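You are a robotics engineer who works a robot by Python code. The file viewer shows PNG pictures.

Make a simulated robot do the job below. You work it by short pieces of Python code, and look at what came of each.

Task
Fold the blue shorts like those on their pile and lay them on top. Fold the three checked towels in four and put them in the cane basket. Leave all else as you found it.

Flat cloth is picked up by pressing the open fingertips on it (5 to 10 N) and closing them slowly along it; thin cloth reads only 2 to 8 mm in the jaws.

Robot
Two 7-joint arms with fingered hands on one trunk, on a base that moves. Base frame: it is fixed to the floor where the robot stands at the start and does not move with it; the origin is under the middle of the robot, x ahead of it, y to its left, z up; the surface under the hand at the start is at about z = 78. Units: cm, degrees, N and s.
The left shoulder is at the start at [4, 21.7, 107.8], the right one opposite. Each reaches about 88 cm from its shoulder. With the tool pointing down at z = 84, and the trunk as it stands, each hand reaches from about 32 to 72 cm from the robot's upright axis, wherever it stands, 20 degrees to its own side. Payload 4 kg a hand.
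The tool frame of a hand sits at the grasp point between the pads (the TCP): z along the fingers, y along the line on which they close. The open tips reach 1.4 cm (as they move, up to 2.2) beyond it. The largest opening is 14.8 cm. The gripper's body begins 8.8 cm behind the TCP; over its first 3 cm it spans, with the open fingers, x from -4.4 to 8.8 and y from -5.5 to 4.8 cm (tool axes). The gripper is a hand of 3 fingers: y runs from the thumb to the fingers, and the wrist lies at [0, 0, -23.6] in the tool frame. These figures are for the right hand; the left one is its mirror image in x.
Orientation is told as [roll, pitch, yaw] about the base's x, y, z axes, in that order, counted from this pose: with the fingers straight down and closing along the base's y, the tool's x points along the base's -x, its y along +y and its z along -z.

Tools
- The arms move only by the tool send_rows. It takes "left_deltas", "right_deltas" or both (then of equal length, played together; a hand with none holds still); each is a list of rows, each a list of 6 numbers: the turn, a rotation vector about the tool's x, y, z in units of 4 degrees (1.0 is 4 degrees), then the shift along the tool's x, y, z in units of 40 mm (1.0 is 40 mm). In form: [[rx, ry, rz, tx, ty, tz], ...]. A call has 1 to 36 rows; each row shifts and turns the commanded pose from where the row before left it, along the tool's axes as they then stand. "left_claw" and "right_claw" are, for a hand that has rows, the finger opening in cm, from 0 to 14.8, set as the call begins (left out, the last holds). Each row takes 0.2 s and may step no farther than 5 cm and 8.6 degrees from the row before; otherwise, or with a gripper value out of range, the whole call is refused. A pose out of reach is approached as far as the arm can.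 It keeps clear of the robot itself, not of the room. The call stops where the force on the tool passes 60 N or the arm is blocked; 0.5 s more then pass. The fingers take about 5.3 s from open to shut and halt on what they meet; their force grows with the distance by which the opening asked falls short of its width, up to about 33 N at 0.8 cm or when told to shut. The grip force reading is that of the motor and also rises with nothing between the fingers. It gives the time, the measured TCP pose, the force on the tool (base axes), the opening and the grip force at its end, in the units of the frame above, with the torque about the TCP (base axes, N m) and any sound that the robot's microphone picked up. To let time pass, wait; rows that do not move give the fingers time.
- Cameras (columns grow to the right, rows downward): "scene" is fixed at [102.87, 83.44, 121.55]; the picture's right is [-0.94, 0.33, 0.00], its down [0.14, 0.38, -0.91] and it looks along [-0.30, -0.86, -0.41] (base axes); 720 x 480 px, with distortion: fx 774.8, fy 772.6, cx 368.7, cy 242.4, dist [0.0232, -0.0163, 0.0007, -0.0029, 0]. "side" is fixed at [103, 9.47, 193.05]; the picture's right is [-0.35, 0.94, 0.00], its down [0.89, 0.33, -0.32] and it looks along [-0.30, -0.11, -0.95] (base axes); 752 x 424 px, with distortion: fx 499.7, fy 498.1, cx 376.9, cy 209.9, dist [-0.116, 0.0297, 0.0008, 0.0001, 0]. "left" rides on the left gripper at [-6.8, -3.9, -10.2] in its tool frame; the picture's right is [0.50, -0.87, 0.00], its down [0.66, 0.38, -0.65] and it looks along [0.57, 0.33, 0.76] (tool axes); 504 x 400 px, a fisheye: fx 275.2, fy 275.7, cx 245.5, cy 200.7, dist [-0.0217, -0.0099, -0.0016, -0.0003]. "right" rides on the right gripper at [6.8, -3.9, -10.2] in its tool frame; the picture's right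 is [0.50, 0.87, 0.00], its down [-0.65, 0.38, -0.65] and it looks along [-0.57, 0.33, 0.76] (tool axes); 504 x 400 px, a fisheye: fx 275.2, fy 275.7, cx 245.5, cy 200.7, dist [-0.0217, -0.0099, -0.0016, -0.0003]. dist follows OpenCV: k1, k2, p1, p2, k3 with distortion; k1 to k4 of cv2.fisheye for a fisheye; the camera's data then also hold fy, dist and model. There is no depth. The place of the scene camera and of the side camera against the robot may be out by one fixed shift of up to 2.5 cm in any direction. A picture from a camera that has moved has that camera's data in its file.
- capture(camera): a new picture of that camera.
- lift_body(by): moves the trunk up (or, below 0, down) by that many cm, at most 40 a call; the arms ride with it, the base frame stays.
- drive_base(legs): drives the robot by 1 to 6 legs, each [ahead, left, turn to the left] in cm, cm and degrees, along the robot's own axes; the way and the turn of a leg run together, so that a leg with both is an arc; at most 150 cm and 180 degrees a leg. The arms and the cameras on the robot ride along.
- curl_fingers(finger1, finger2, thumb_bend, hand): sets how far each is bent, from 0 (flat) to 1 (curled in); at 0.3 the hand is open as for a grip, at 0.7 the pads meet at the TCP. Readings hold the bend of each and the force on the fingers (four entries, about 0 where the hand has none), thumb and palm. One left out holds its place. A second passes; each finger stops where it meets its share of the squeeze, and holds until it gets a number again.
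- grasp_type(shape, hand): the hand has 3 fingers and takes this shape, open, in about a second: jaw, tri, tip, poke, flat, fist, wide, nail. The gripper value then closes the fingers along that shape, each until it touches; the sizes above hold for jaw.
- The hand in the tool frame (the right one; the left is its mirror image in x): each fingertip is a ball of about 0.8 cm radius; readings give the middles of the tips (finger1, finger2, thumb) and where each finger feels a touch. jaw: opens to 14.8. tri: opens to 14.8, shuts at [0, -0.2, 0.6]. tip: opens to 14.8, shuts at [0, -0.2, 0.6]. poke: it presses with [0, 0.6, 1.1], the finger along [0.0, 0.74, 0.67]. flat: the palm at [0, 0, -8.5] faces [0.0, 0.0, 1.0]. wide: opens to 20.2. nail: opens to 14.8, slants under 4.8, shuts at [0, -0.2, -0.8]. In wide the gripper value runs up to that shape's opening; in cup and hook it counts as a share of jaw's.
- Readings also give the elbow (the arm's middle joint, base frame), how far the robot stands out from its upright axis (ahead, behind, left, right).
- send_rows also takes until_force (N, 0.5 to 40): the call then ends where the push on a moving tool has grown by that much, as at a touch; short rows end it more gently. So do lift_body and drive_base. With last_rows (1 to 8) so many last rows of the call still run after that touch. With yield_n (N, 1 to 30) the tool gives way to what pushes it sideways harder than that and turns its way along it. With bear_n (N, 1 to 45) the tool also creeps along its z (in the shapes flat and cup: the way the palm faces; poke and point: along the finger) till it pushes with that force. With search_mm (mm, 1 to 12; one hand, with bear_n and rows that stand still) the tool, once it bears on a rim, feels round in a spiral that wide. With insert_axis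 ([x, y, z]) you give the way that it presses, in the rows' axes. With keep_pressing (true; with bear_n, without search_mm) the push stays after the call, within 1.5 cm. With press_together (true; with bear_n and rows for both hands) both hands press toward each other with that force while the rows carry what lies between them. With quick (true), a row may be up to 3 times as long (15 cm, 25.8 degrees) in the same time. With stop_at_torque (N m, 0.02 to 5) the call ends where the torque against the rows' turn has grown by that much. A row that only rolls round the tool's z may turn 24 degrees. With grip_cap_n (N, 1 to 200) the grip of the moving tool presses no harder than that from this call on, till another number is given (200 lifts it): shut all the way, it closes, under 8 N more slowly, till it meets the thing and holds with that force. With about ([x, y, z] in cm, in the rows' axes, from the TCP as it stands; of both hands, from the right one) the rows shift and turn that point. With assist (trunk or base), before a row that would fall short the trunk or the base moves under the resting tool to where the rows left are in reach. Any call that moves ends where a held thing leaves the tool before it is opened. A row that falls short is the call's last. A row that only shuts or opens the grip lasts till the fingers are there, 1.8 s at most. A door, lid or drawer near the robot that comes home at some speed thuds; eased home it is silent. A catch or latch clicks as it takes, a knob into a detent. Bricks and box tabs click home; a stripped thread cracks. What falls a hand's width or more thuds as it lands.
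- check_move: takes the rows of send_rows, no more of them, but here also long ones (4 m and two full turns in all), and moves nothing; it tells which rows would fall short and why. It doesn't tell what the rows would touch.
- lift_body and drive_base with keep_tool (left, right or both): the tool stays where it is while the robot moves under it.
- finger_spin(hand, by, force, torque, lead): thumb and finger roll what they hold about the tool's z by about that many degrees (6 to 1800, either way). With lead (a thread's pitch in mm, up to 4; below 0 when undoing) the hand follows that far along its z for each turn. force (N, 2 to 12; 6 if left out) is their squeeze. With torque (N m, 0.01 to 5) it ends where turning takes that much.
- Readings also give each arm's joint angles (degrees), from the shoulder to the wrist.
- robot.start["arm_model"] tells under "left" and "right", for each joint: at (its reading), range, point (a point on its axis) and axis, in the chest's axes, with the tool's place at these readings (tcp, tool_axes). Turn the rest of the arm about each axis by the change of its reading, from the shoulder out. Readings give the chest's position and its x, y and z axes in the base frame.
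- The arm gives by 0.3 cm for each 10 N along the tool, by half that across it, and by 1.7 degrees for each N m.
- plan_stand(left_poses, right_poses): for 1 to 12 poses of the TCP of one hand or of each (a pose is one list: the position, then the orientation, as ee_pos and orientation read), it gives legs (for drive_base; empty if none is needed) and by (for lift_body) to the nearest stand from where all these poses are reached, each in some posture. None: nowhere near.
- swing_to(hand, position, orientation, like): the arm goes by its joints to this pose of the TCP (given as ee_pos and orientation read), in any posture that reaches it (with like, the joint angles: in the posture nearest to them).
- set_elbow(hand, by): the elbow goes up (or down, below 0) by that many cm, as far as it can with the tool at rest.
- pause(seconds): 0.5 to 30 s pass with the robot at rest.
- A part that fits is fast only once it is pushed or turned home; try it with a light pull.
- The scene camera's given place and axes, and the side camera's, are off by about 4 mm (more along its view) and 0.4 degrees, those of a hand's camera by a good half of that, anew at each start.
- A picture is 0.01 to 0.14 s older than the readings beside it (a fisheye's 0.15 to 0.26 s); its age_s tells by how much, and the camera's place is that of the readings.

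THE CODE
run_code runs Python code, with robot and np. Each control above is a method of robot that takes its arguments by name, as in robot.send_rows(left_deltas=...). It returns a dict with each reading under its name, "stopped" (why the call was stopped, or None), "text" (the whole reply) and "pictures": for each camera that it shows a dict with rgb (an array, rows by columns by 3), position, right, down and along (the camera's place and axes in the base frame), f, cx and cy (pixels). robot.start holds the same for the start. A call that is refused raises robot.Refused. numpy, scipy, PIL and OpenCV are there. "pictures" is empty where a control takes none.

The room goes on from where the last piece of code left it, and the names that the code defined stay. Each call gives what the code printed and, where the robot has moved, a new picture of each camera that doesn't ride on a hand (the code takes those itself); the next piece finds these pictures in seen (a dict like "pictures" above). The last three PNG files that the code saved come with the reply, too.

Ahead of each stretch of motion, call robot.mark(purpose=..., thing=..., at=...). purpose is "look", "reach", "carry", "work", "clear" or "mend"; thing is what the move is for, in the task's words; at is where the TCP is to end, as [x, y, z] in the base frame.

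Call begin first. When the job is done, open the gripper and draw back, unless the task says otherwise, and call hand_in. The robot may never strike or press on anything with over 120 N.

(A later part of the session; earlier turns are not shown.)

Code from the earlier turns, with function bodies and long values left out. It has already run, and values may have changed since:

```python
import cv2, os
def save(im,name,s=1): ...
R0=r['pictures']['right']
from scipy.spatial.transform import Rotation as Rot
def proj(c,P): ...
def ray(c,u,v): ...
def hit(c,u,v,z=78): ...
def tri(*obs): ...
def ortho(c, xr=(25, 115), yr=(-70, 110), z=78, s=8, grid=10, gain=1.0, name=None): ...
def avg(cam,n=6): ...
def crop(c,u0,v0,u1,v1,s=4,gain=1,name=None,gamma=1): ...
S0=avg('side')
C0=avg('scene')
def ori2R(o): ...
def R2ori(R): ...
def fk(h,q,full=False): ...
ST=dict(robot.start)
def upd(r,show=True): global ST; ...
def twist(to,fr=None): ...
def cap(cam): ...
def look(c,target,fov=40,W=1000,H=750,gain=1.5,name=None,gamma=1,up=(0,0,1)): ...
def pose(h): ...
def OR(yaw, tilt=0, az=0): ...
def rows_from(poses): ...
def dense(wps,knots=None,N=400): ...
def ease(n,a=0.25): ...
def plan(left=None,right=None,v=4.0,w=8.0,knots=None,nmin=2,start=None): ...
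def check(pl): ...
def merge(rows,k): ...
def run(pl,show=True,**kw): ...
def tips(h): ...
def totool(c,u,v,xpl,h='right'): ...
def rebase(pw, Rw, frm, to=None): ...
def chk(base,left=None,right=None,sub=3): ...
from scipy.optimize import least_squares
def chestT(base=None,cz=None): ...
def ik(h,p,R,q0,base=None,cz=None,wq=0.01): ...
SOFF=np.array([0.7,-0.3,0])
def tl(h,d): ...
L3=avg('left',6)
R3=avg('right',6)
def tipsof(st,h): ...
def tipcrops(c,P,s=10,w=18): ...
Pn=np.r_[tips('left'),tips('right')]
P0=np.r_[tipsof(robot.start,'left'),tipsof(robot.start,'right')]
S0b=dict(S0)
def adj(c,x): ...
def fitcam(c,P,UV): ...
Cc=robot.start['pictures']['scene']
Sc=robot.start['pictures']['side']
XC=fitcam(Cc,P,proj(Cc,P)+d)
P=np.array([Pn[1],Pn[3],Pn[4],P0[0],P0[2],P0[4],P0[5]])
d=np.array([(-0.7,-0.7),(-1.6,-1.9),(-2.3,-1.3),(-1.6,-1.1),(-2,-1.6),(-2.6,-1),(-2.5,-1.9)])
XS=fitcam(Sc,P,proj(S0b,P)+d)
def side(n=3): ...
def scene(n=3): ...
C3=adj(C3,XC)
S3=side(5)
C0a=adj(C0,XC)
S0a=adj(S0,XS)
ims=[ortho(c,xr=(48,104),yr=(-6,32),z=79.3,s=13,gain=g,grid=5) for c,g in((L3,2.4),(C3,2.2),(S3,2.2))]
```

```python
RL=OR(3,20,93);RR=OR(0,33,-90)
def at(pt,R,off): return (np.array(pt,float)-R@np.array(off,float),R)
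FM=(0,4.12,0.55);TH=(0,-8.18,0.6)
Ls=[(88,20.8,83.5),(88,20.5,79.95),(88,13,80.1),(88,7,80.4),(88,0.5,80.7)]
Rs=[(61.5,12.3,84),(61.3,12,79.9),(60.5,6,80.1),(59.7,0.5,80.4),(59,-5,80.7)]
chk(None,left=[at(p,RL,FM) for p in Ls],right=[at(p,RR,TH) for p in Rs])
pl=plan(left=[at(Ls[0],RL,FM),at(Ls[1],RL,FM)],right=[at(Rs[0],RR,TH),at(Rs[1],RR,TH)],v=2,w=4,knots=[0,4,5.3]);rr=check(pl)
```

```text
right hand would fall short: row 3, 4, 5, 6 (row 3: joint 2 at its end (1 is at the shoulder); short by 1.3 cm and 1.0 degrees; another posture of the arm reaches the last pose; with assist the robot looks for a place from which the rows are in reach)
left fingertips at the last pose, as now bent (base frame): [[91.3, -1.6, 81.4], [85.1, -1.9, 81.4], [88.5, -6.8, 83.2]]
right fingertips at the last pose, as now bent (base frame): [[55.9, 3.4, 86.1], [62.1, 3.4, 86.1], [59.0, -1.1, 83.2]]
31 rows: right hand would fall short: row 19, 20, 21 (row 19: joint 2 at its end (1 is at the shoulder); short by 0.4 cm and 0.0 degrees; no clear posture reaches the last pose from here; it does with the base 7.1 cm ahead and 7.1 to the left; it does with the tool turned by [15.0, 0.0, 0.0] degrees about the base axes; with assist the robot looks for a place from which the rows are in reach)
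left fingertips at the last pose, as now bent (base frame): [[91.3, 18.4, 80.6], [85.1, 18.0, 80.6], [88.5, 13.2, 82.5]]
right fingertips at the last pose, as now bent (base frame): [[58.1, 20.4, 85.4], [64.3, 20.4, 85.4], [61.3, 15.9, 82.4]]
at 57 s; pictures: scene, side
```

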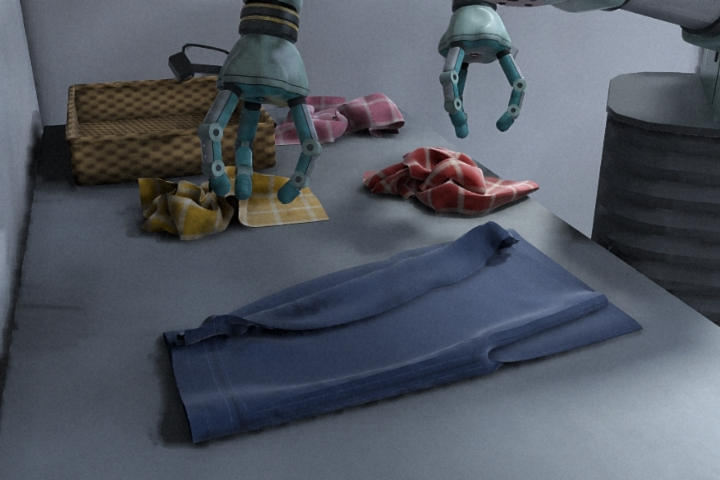

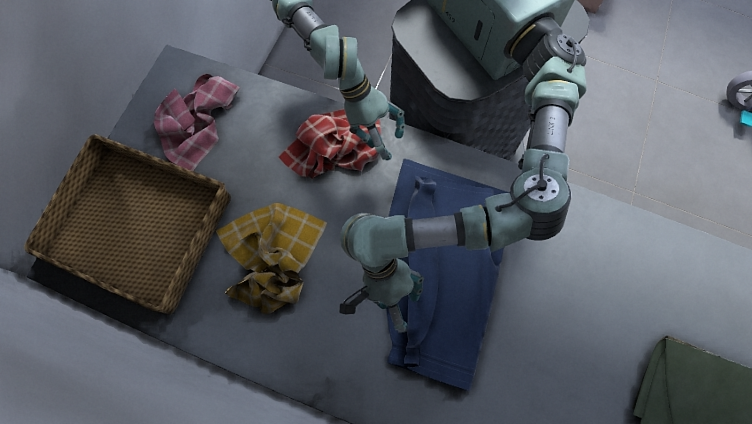

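```python
RR=OR(0,37,-90)
Rs=[(60.6,10.2,84),(60.5,10.0,79.85),(60,5,80.0),(59.3,0,80.3),(58.5,-5,80.6)]
robot.mark(purpose='mend',thing='blue shorts',at=[88,-3,82])
pl=plan(left=[at(Ls[0],RL,FM),at(Ls[1],RL,FM)],right=[at(Rs[0],RR,TH),at(Rs[1],RR,TH)],v=3,w=5,knots=[0,4,5.3]);rr=check(pl)
if 'every row' in rr['text']:
    r=run(pl,left_claw=14.8,right_claw=14.8);print(tips('left'),tips('right'))
    C4=scene();crop(C4,150,150,660,460,2.8,2.2,'a.png')
```

```text
18 rows: every row is in reach
left fingertips at the last pose, as now bent (base frame): [[91.3, 18.4, 80.6], [85.1, 18.0, 80.6], [88.5, 13.2, 82.5]]
right fingertips at the last pose, as now bent (base frame): [[57.3, 18.0, 85.8], [63.5, 18.0, 85.9], [60.4, 13.7, 82.6]]
t 61.0 stopped: None base [17.83, 7.36, -36.8] chest z 107.78
  left [88.26, 16.74, 81.78] [-19.9, 0.1, 2.7] F [1.1, 0.7, 0.6] gap 14.72 grip 0.0 ff [0.1, 0.1, 0.0, 0.1, 0.0, 0.0] q [89.8, 73.0, -96.4, 79.9, -98.0, 82.0, -70.6]
  right [60.39, 16.2, 85.27] [37.0, -0.2, 0.4] F [0.2, 1.6, 1.1] gap 14.76 grip 0.1 ff [0.1, 0.1, 0.0, 0.0, 0.0, 0.0] q [80.8, -18.7, -86.4, 78.6, -100.8, 74.2, 124.4]
[[95.19 20.72 79.77]
 [80.99 20.08 79.76]
 [88.66  8.84 84.03]] [[53.28 19.74 87.21]
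 [67.44 19.86 87.3 ]
 [60.51 10.02 79.91]]
at 61 s; pictures: scene, side, a.png
```

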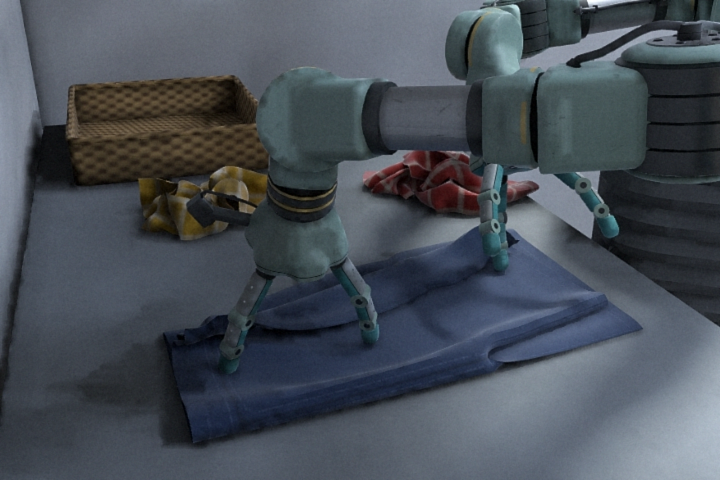

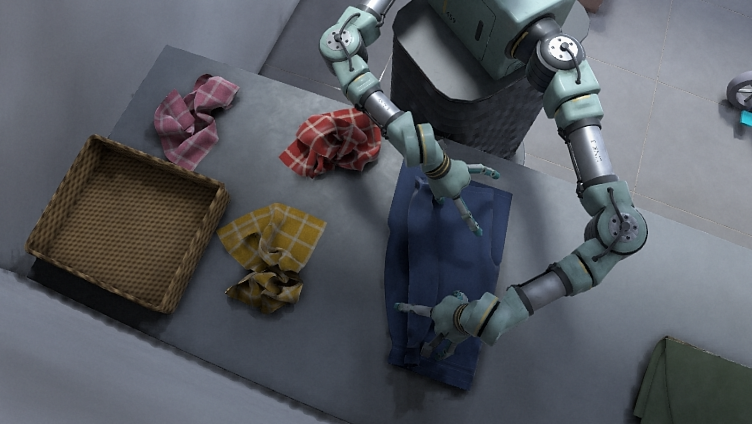

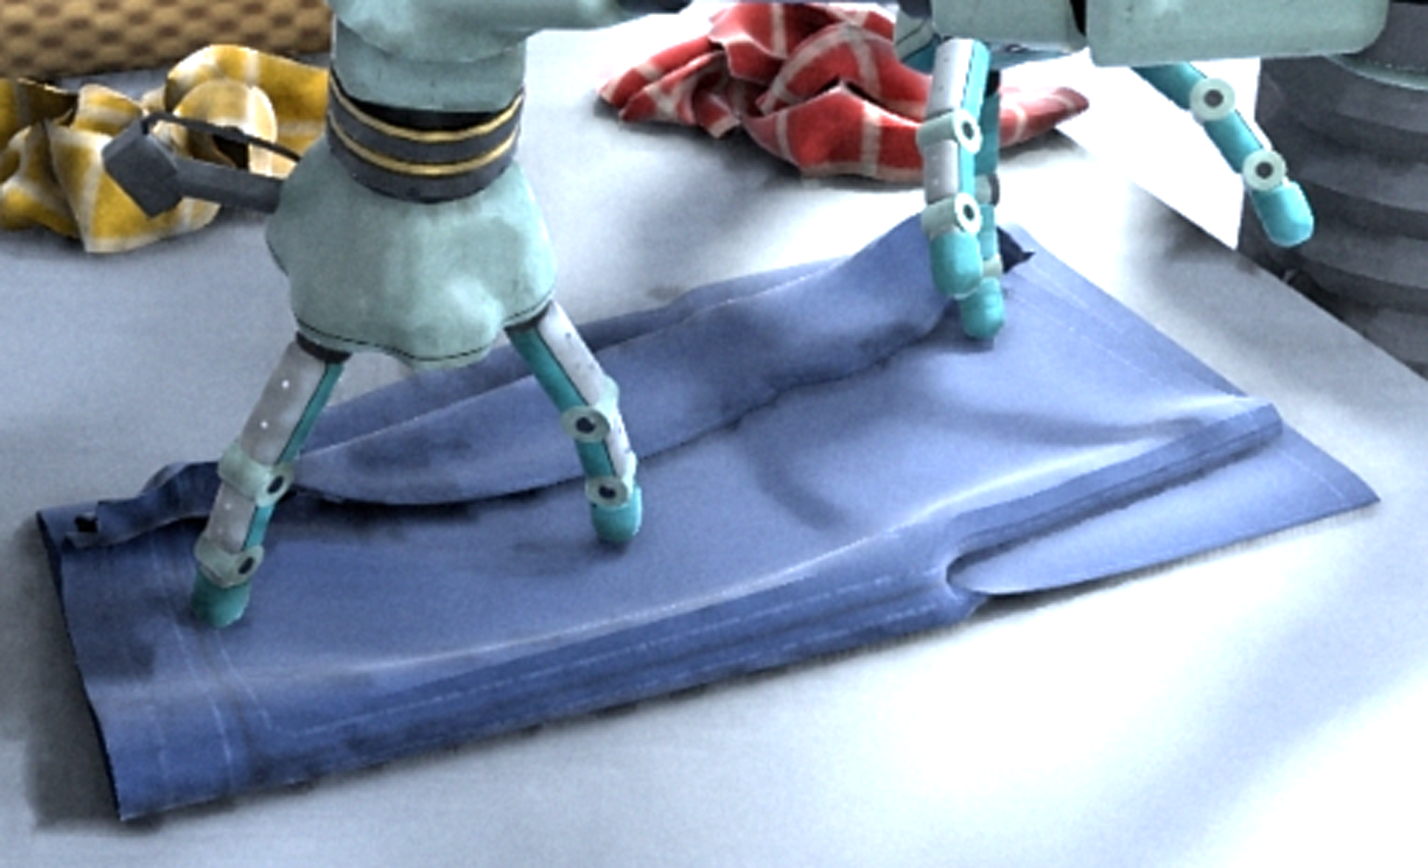

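```python
pl=plan(left=[at((88,15,79.95),RL,FM),at((88,10,80.3),RL,FM)],right=[at((60.1,6,79.9),RR,TH),at((59.6,2,80.2),RR,TH)],v=1.3,w=5,knots=[0,1,2])
r=run(pl)
C4=scene();crop(C4,150,150,660,460,2.8,2.2,'a.png')
L4=cap('left');R4=cap('right');save(np.hstack([np.clip(L4['rgb']*2.,0,255),np.clip(R4['rgb']*1.6,0,255)]).astype(np.uint8),'b.png',1.5)
```

```text
t 63.6 stopped: None base [17.83, 7.36, -36.8] chest z 107.78
  left [88.21, 6.35, 82.26] [-20.4, 0.3, 3.3] F [0.7, 1.0, 0.6] gap 14.72 grip 0.0 ff [0.0, 0.1, 0.0, 0.1, 0.0, 0.0] q [89.3, 61.7, -94.8, 78.4, -100.2, 80.1, -58.8]
  right [59.6, 8.16, 85.6] [37.0, -0.1, -0.1] F [0.1, 2.2, 1.3] gap 14.76 grip 0.0 ff [0.1, 0.0, 0.0, 0.1, 0.0, 0.0] q [81.5, -7.5, -85.6, 86.1, -98.6, 76.0, 120.6]
at 64 s; pictures: scene, side, a.png, b.png
```

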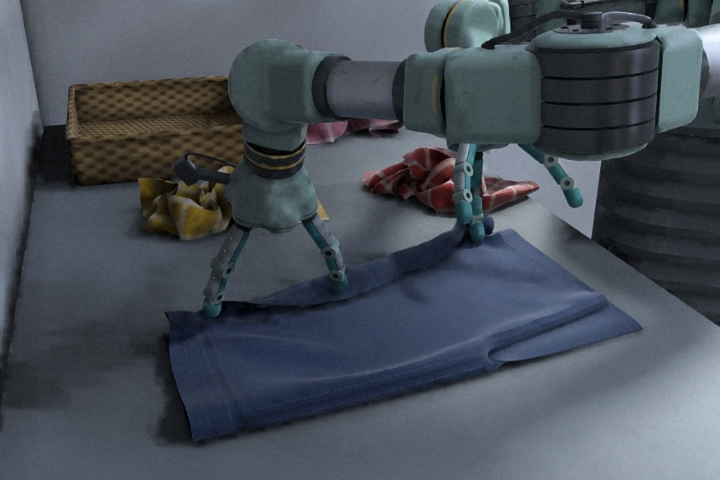

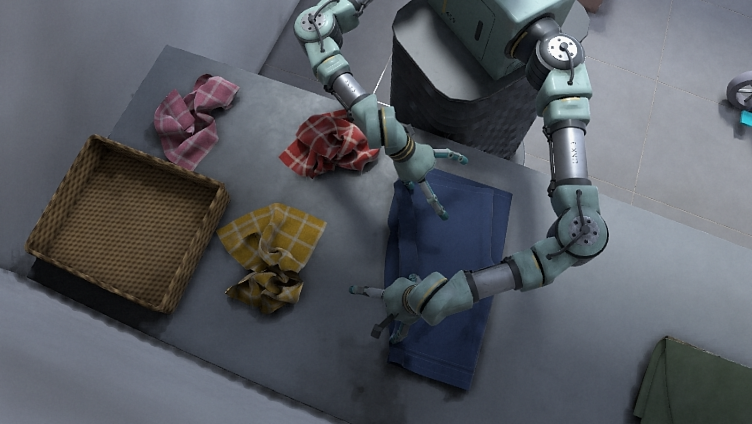

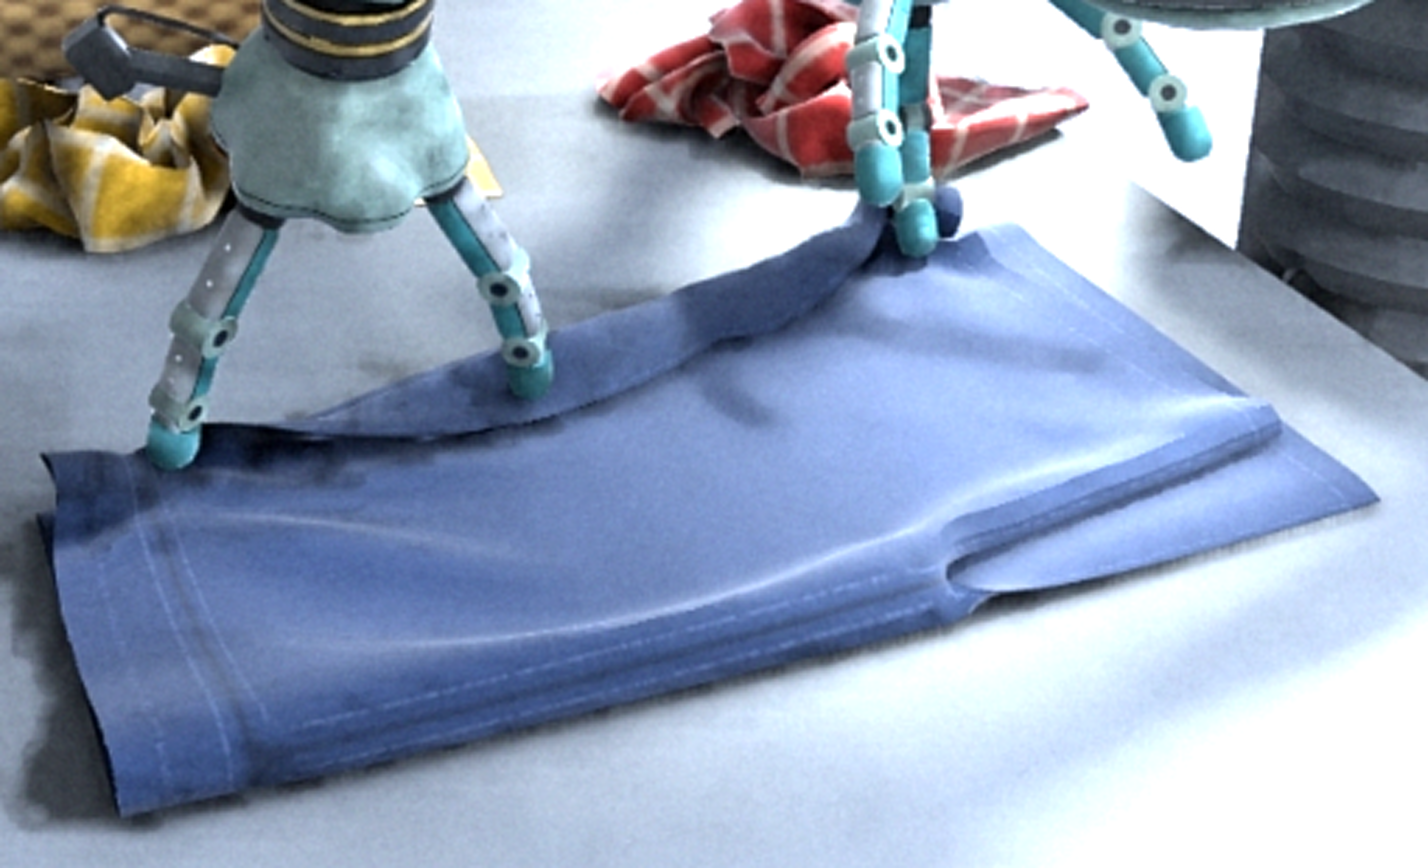

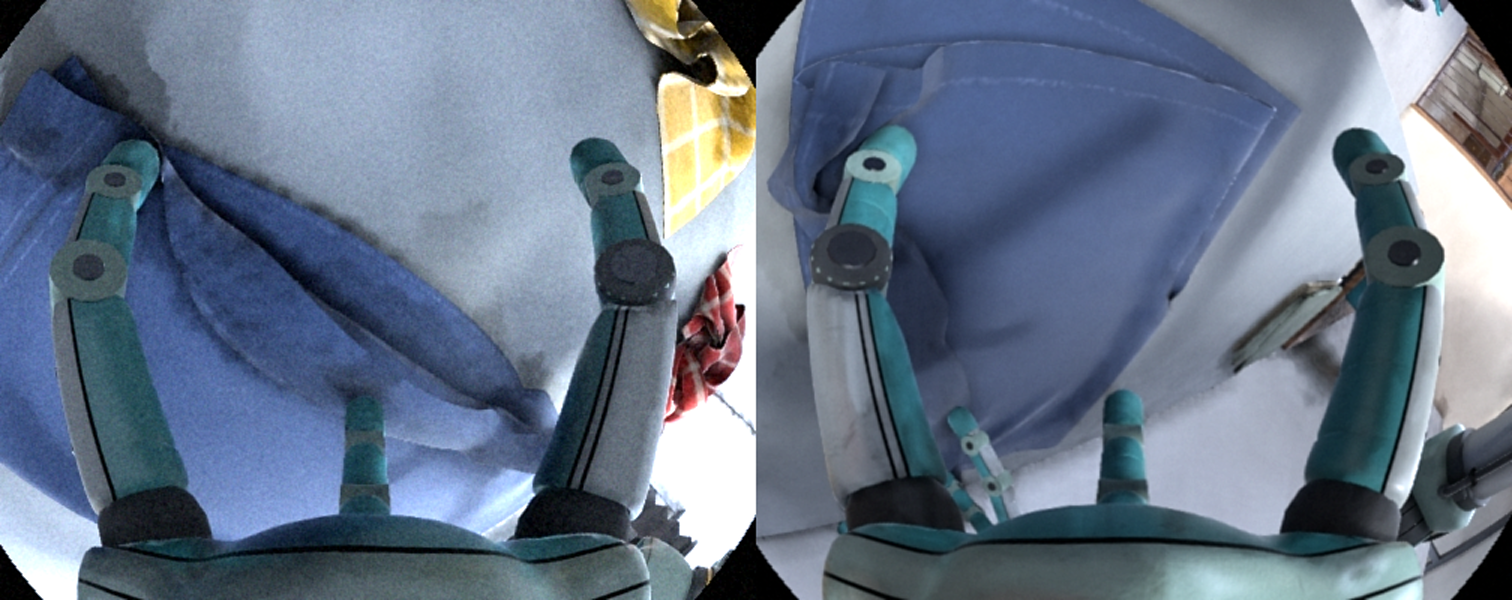

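```python
pl=plan(left=[at((85,5,80.0),RL,FM),at((81,-2.5,80.0),RL,FM)],right=[at((58.8,-1,80.4),RR,TH),at((57.3,-5.5,80.6),RR,TH)],v=1.3,w=5,knots=[0,1,2.3]);rr=check(pl)
if 'every row' in rr['text']: r=run(pl)
C4=scene();crop(C4,150,150,660,460,2.8,2.2,'a.png')
def hands(name='b.png',s=1.5,gl=2.0,gr=1.6):
    global LL,RR_
    LL=cap('left');RR_=cap('right');save(np.hstack([np.clip(LL['rgb']*gl,0,255),np.clip(RR_['rgb']*gr,0,255)]).astype(np.uint8),name,s)
hands()
```

```text
15 rows: every row is in reach
left fingertips at the last pose, as now bent (base frame): [[88.1, -2.2, 79.9], [74.0, -2.9, 79.9], [81.6, -14.1, 84.1]]
right fingertips at the last pose, as now bent (base frame): [[50.2, 4.3, 88.0], [64.4, 4.3, 87.9], [57.3, -5.5, 80.5]]
t 67.1 stopped: None base [17.83, 7.36, -36.8] chest z 107.78
  left [81.22, -6.2, 81.87] [-20.1, -0.2, 2.9] F [1.3, 0.2, 0.1] gap 14.72 grip 0.0 ff [0.1, 0.1, 0.1, 0.0, 0.0, 0.0] q [88.3, 50.3, -93.7, 88.6, -108.7, 76.8, -34.6]
  right [57.33, 0.64, 86.0] [37.1, 0.5, -0.1] F [0.3, 1.4, 0.7] gap 14.76 grip 0.1 ff [0.0, 0.0, 0.0, 0.0, 0.0, 0.1] q [82.0, 3.6, -84.8, 93.2, -95.9, 78.4, 115.8]
at 67 s; pictures: scene, side, a.png, b.png
```

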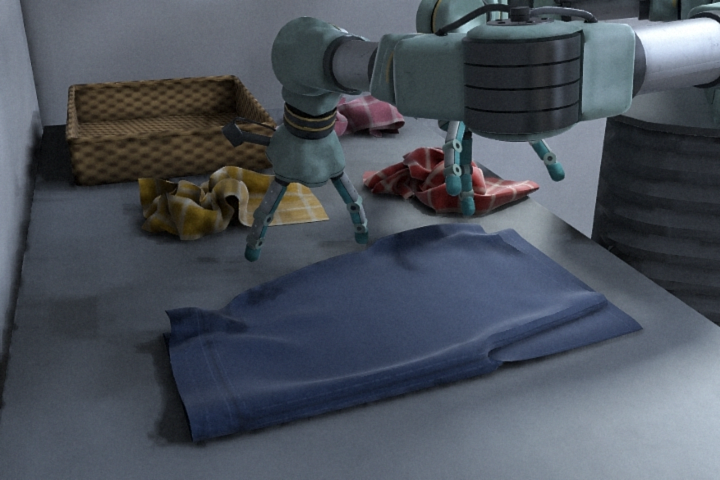

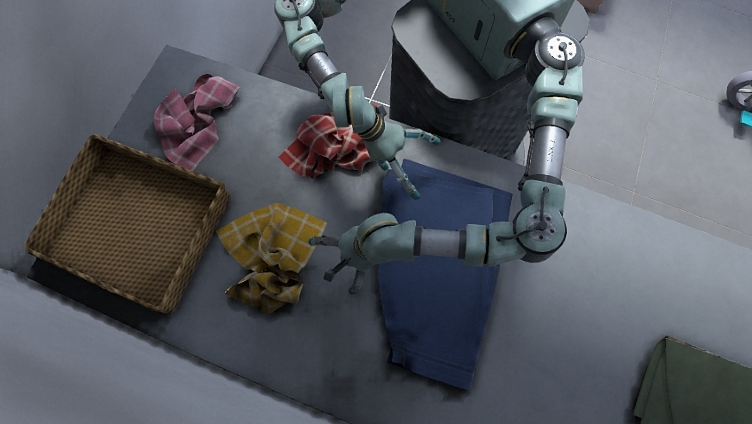

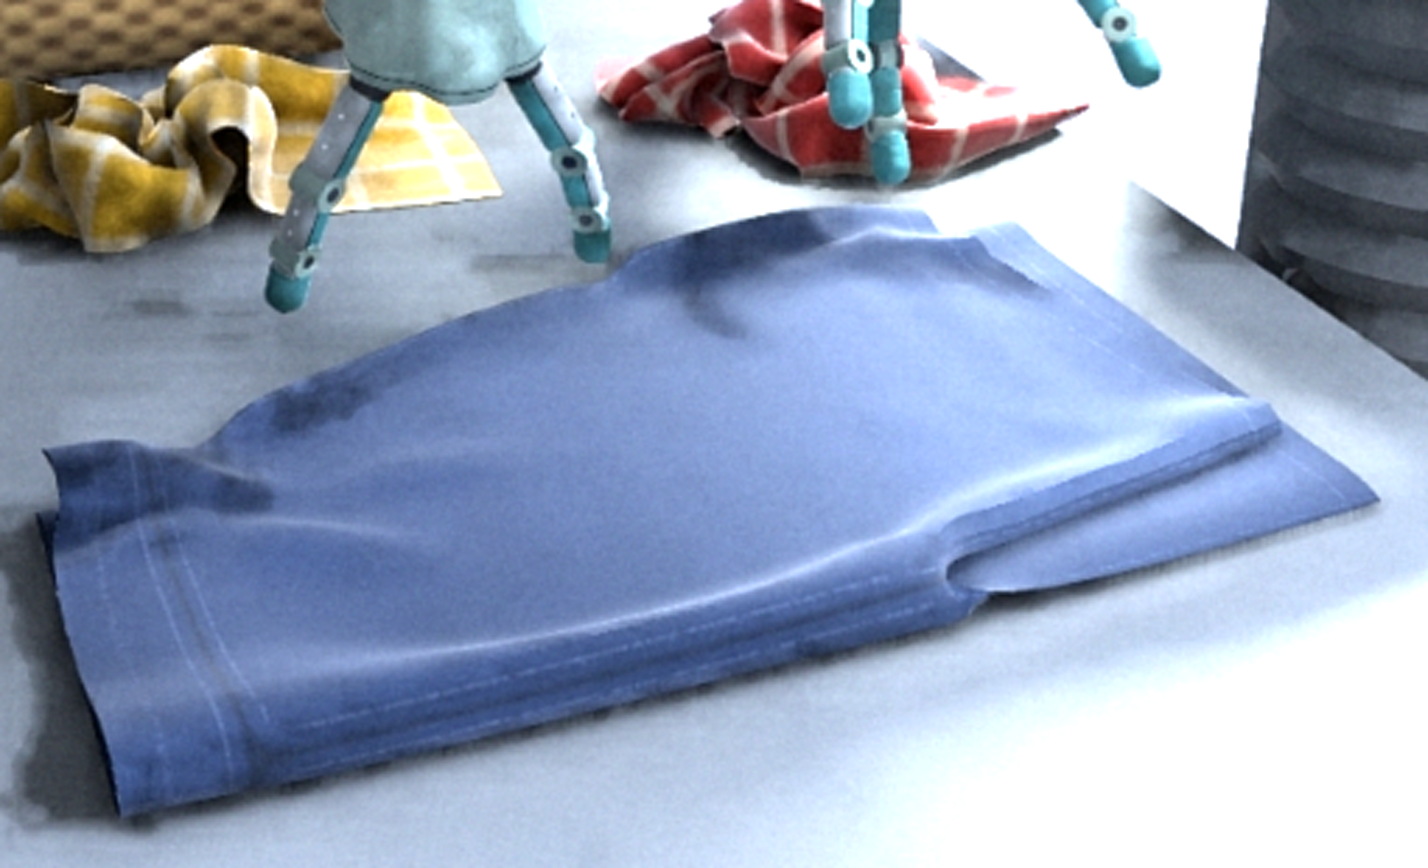

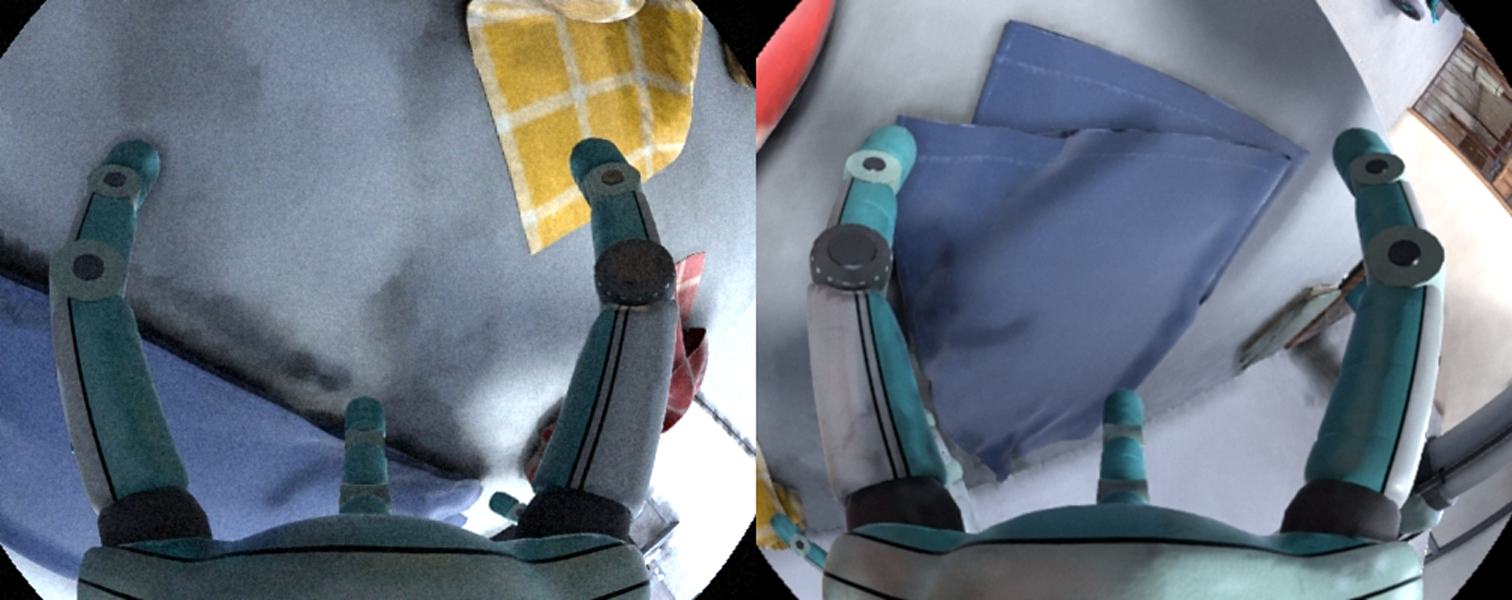

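```python
C4=scene(5);S4=side(4);R4=avg('right',3);L4=avg('left',3)
ims=[ortho(c,xr=(48,104),yr=(-10,32),z=78.8,s=12,gain=g,grid=5) for c,g in((R4,1.8),(C4,2.2),(S4,2.2))]
save(np.hstack(ims),'a.png')
print('upper outer hem',tri((C4,150+925/2.8,150+213/2.8),(R4,(897-756)/1.5,116/1.5)))
print('lower outer hem',tri((C4,150+1015/2.8,150+224/2.8),(R4,(1009-756)/1.5,21/1.5)))
print('upper inner hem',tri((C4,150+1275/2.8,150+405/2.8),(R4,(1290-756)/1.5,156/1.5)))
```

```text
upper outer hem (array([56.21, -4.97, 78.32]), [0.5297914875098318, 0.5297914875098391])
lower outer hem (array([52.33, -2.31, 78.06]), [0.23771420323487097, 0.23771420323484804])
upper inner hem (array([52.87, 19.96, 79.27]), [0.013129196107624483, 0.01312919610762047])
at 67 s; pictures: a.png
```

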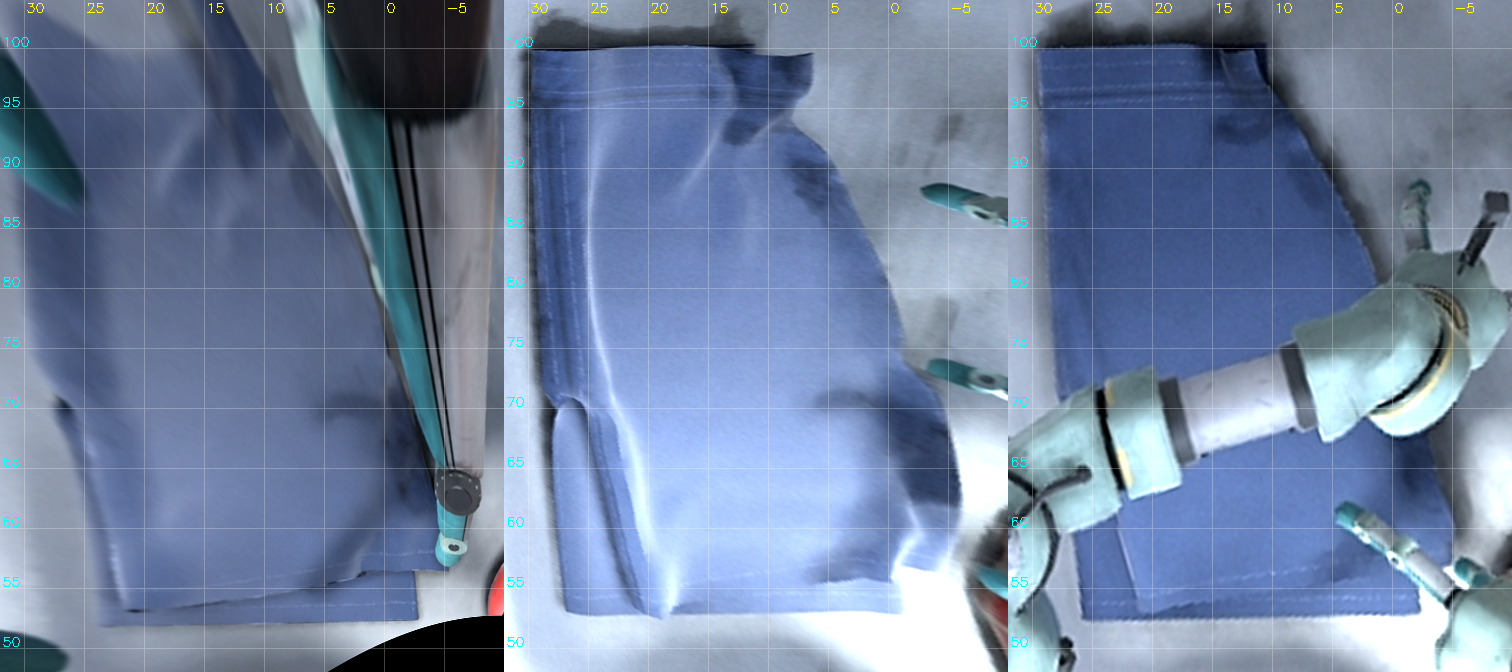

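```python
P4=(19.5,14,0)
RB=OR(72,12,-78)
Lw=rebase((60.5,23.3,90),RB,P4);Rw=rebase((75,-4,96),OR(120),P4)
print(Lw[0],R2ori(Lw[1]),Rw[0],R2ori(Rw[1]))
robot.mark(purpose='reach',thing='blue shorts',at=[60.5,23.3,90])
pL,RLn=pose('left');pR,RRn=pose('right')
pl=plan(left=[((78,-5,89),OR(12,10,90)),Lw],right=[((56,-8,95),OR(20,25,-90)),Rw],knots=[0,1,3.2]);rr=check(pl)
if 'every row' in rr['text']:
    r=run(pl,left_claw=11.4,right_claw=7)
    print(r['stands out'],r['right_elbow'],twist(P4))
```

```text
[56.23 -9.75 90.  ] [  6.07 -10.37  34.65] [ 51.49 -40.3   96.  ] [ 0.   0.  83.2]
17 rows: every row is in reach
left fingertips at the last pose, as now bent (base frame): [[59.7, -2.4, 91.1], [48.2, -10.4, 88.5], [61.1, -16.3, 88.5]]
right fingertips at the last pose, as now bent (base frame): [[46.6, -46.8, 95.4], [48.2, -32.7, 95.4], [59.6, -41.2, 95.4]]
t 71.8 stopped: None base [17.83, 7.36, -36.8] chest z 107.78
  left [56.27, -9.78, 89.97] [6.3, -10.6, 34.6] F [0.2, -0.6, -0.4] gap 11.03 grip 0.0 ff [0.0, 0.0, 0.0, 0.0, 0.0, 0.0] q [103.8, 20.9, -97.1, 111.4, -116.1, 117.5, 31.7]
  right [51.51, -40.24, 95.98] [-0.1, 0.0, 83.3] F [-0.7, 0.6, 0.1] gap 7.0 grip 0.0 ff [0.0, 0.0, 0.0, 0.0, 0.0, 0.0] q [113.8, 29.7, -108.4, 82.8, -102.1, 104.7, -13.9]
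[65.0, 28.0, 38.0, 45.0] [23.2, -43.0, 120.4] [-0.5201818425489628, 6.946455901775002, 36.800000000000004]
at 72 s; pictures: scene, side
```

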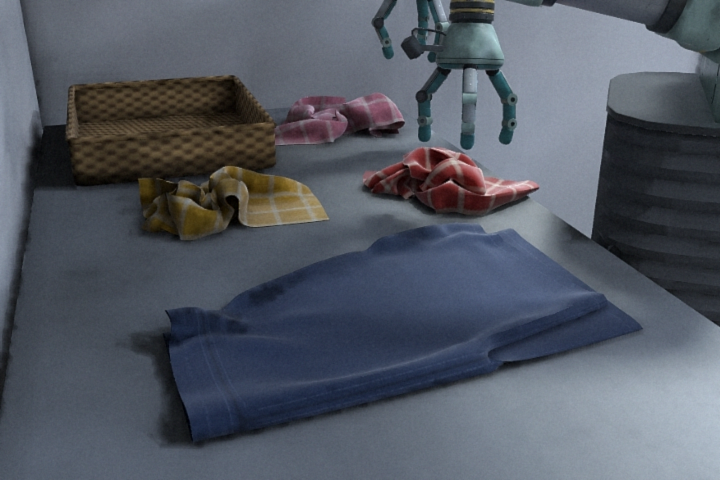

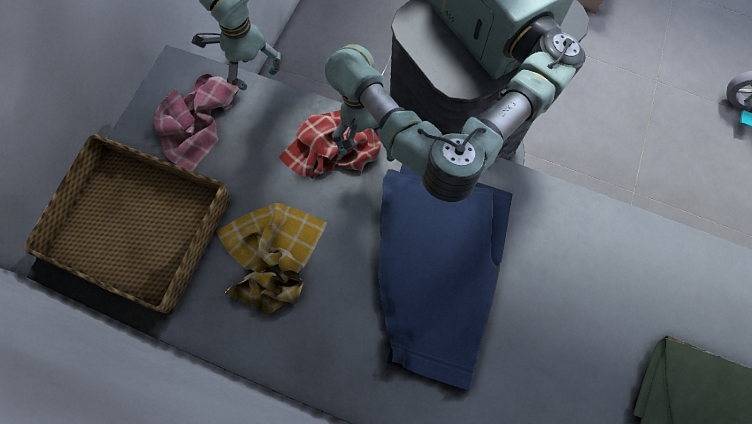

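```python
S5=side(4)
r=upd(robot.drive_base(legs=[twist(P4)]))
L5=avg('left',3)
ims=[ortho(c,xr=(48,104),yr=(-10,32),z=78.8,s=12,gain=g,grid=5) for c,g in((L5,1.8),(S5,2.2))]
save(np.hstack(ims),'a.png');hands()
```

```text
t 74.3 stopped: None base [19.62, 14.36, -0.6] chest z 107.79
  left [60.87, 23.05, 89.9] [6.3, -10.6, 71.0] F [-0.4, -0.1, -0.6] gap 11.05 grip 0.1 ff [0.1, 0.1, 0.1, 0.1, 0.0, 0.0] q [103.7, 20.9, -97.2, 111.3, -116.1, 117.4, 31.7]
  right [75.04, -4.3, 95.99] [-0.2, 0.0, 119.6] F [0.1, 0.2, 0.5] gap 7.0 grip 0.0 ff [0.0, 0.0, 0.0, 0.0, 0.1, 0.0] q [113.7, 29.7, -108.4, 82.8, -102.1, 104.7, -13.9]
at 74 s; pictures: scene, side, a.png, b.png
```

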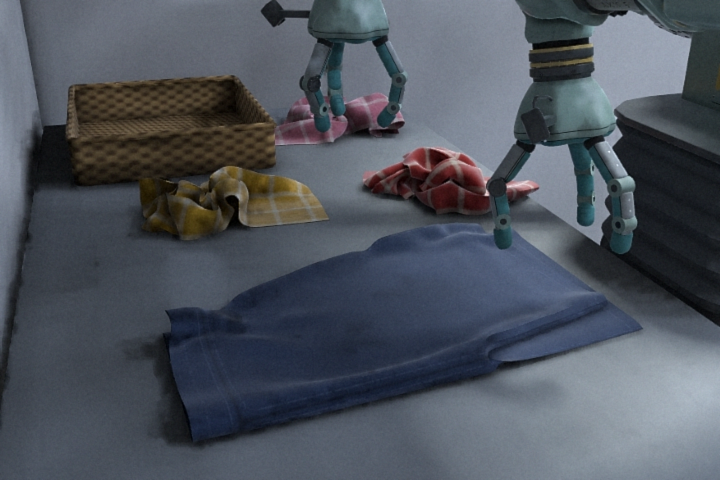

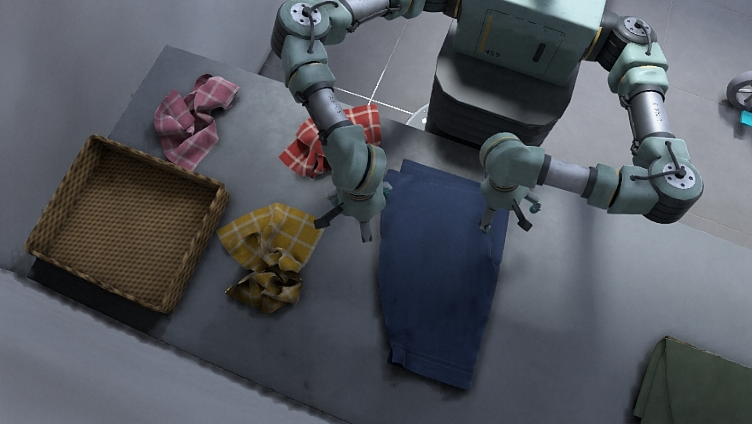

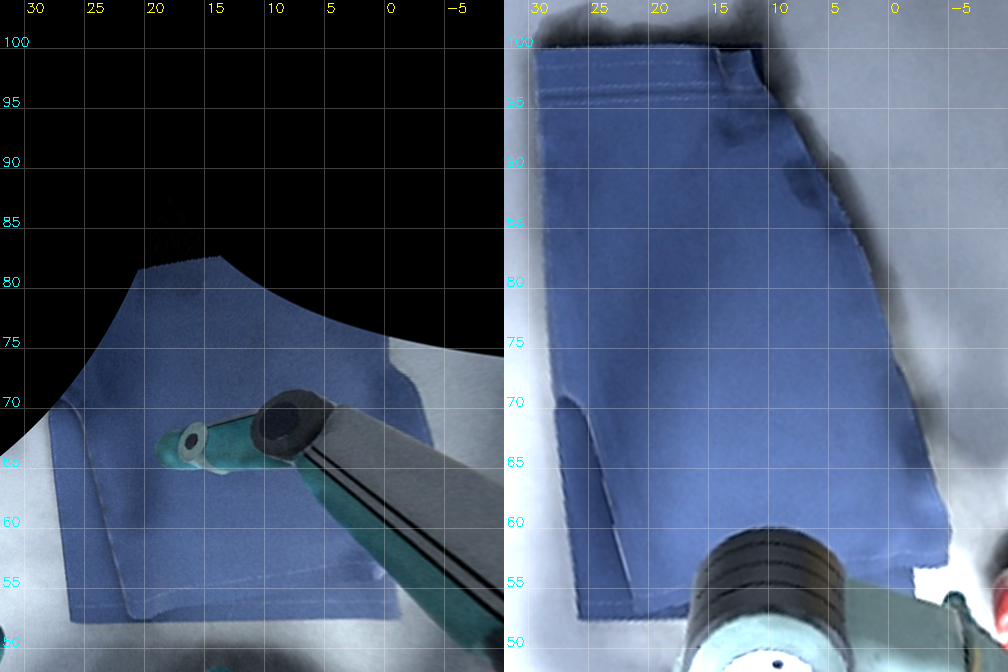

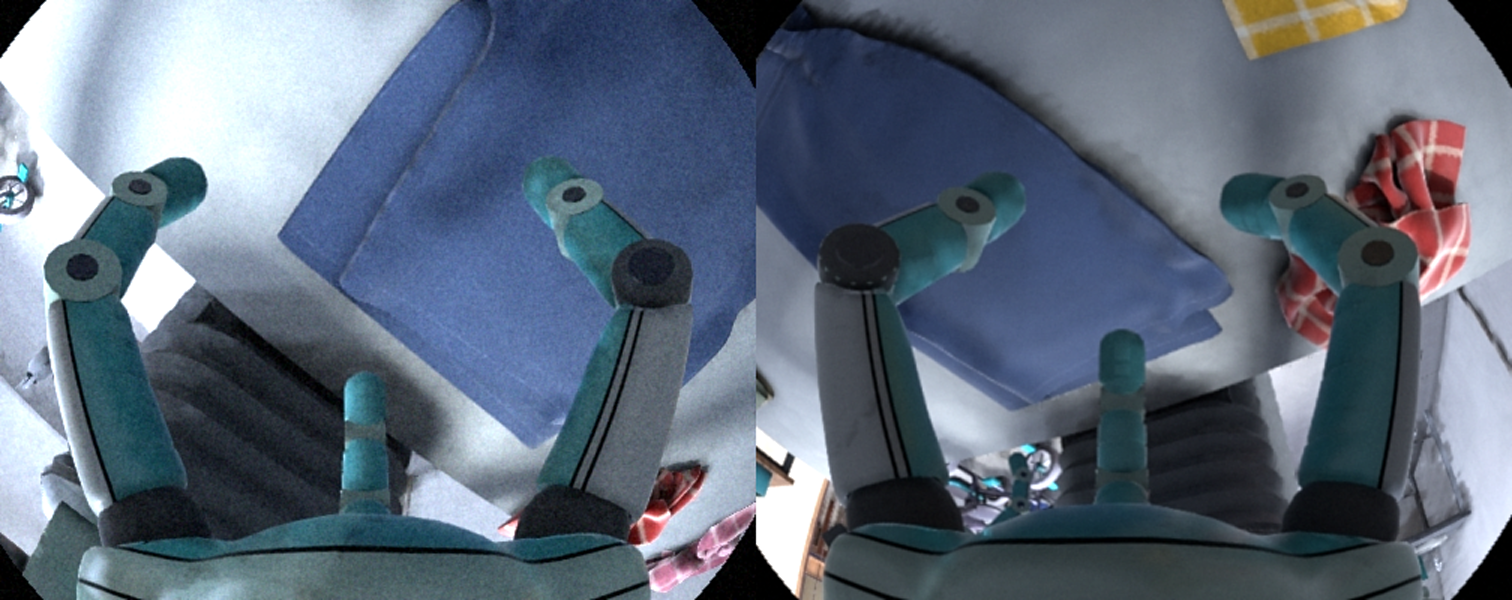

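```python
ft=np.array(ST['left_fingertips']);print(ft,tips('left'))
RB=OR(73,12,-77);off=(ft[1]+ft[2])/2
robot.mark(purpose='work',thing='blue shorts',at=[59,28.5,81])
pl=plan(left=[at((61,20.9,81),RB,off),at((60.9,21.1,79.35),RB,off)],v=2,knots=[0,3,5])
r=run(pl);print(tips('left'))
pl=plan(left=[at((60.1,24.4,79.35),RB,off)],v=0.7)
r=run(pl);print(tips('left'))
L5=avg('left',2);C4=scene()
ims=[ortho(c,xr=(48,104),yr=(-10,32),z=78.8,s=12,gain=g,grid=5) for c,g in((L5,1.8),(side(),2.2),(avg('right',2),2))]
save(np.hstack(ims),'a.png');crop(C4,150,150,660,460,2.8,2.2,'c.png');
```

```text
[[-5.68  3.22  0.59]
 [ 5.6   3.23  0.54]
 [-0.03 -6.39  0.58]] [[59.61 29.43 90.72]
 [56.   18.94 88.69]
 [66.9  21.25 88.65]]
t 76.4 stopped: None base [19.62, 14.36, -0.6] chest z 107.8
  left [60.25, 24.01, 80.6] [6.1, -10.2, 72.3] F [0.1, -0.6, 0.7] gap 11.05 grip 0.1 ff [0.1, 0.1, 0.0, 0.1, 0.0, 0.0] q [93.3, 22.3, -101.9, 113.9, -124.3, 110.2, 38.9]
  right [75.04, -4.34, 95.98] [-0.1, 0.0, 119.6] F [0.1, 0.1, 0.1] gap 7.0 grip 0.1 ff [0.0, 0.0, 0.0, 0.0, 0.1, 0.0] q [113.7, 29.7, -108.4, 82.8, -102.1, 104.7, -13.9]
[[58.85 30.37 81.37]
 [55.47 19.79 79.42]
 [66.32 22.34 79.37]]
t 78.0 stopped: None base [19.62, 14.36, -0.6] chest z 107.79
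  left [59.45, 27.32, 80.6] [6.0, -10.5, 72.2] F [1.0, -1.8, 1.0] gap 11.36 grip 0.1 ff [0.0, 0.1, 0.0, 0.1, 0.0, 0.0] q [94.0, 27.5, -103.0, 118.6, -125.1, 109.8, 38.6]
  right [75.05, -4.33, 95.98] [-0.1, 0.0, 119.6] F [-0.1, 0.5, 0.1] gap 7.0 grip 0.1 ff [0.0, 0.1, 0.0, 0.0, 0.0, 0.0] q [113.7, 29.7, -108.4, 82.8, -102.1, 104.7, -13.9]
[[58.06 33.68 81.39]
 [54.63 23.1  79.3 ]
 [65.52 25.64 79.38]]
at 78 s; pictures: scene, side, a.png, c.png
```

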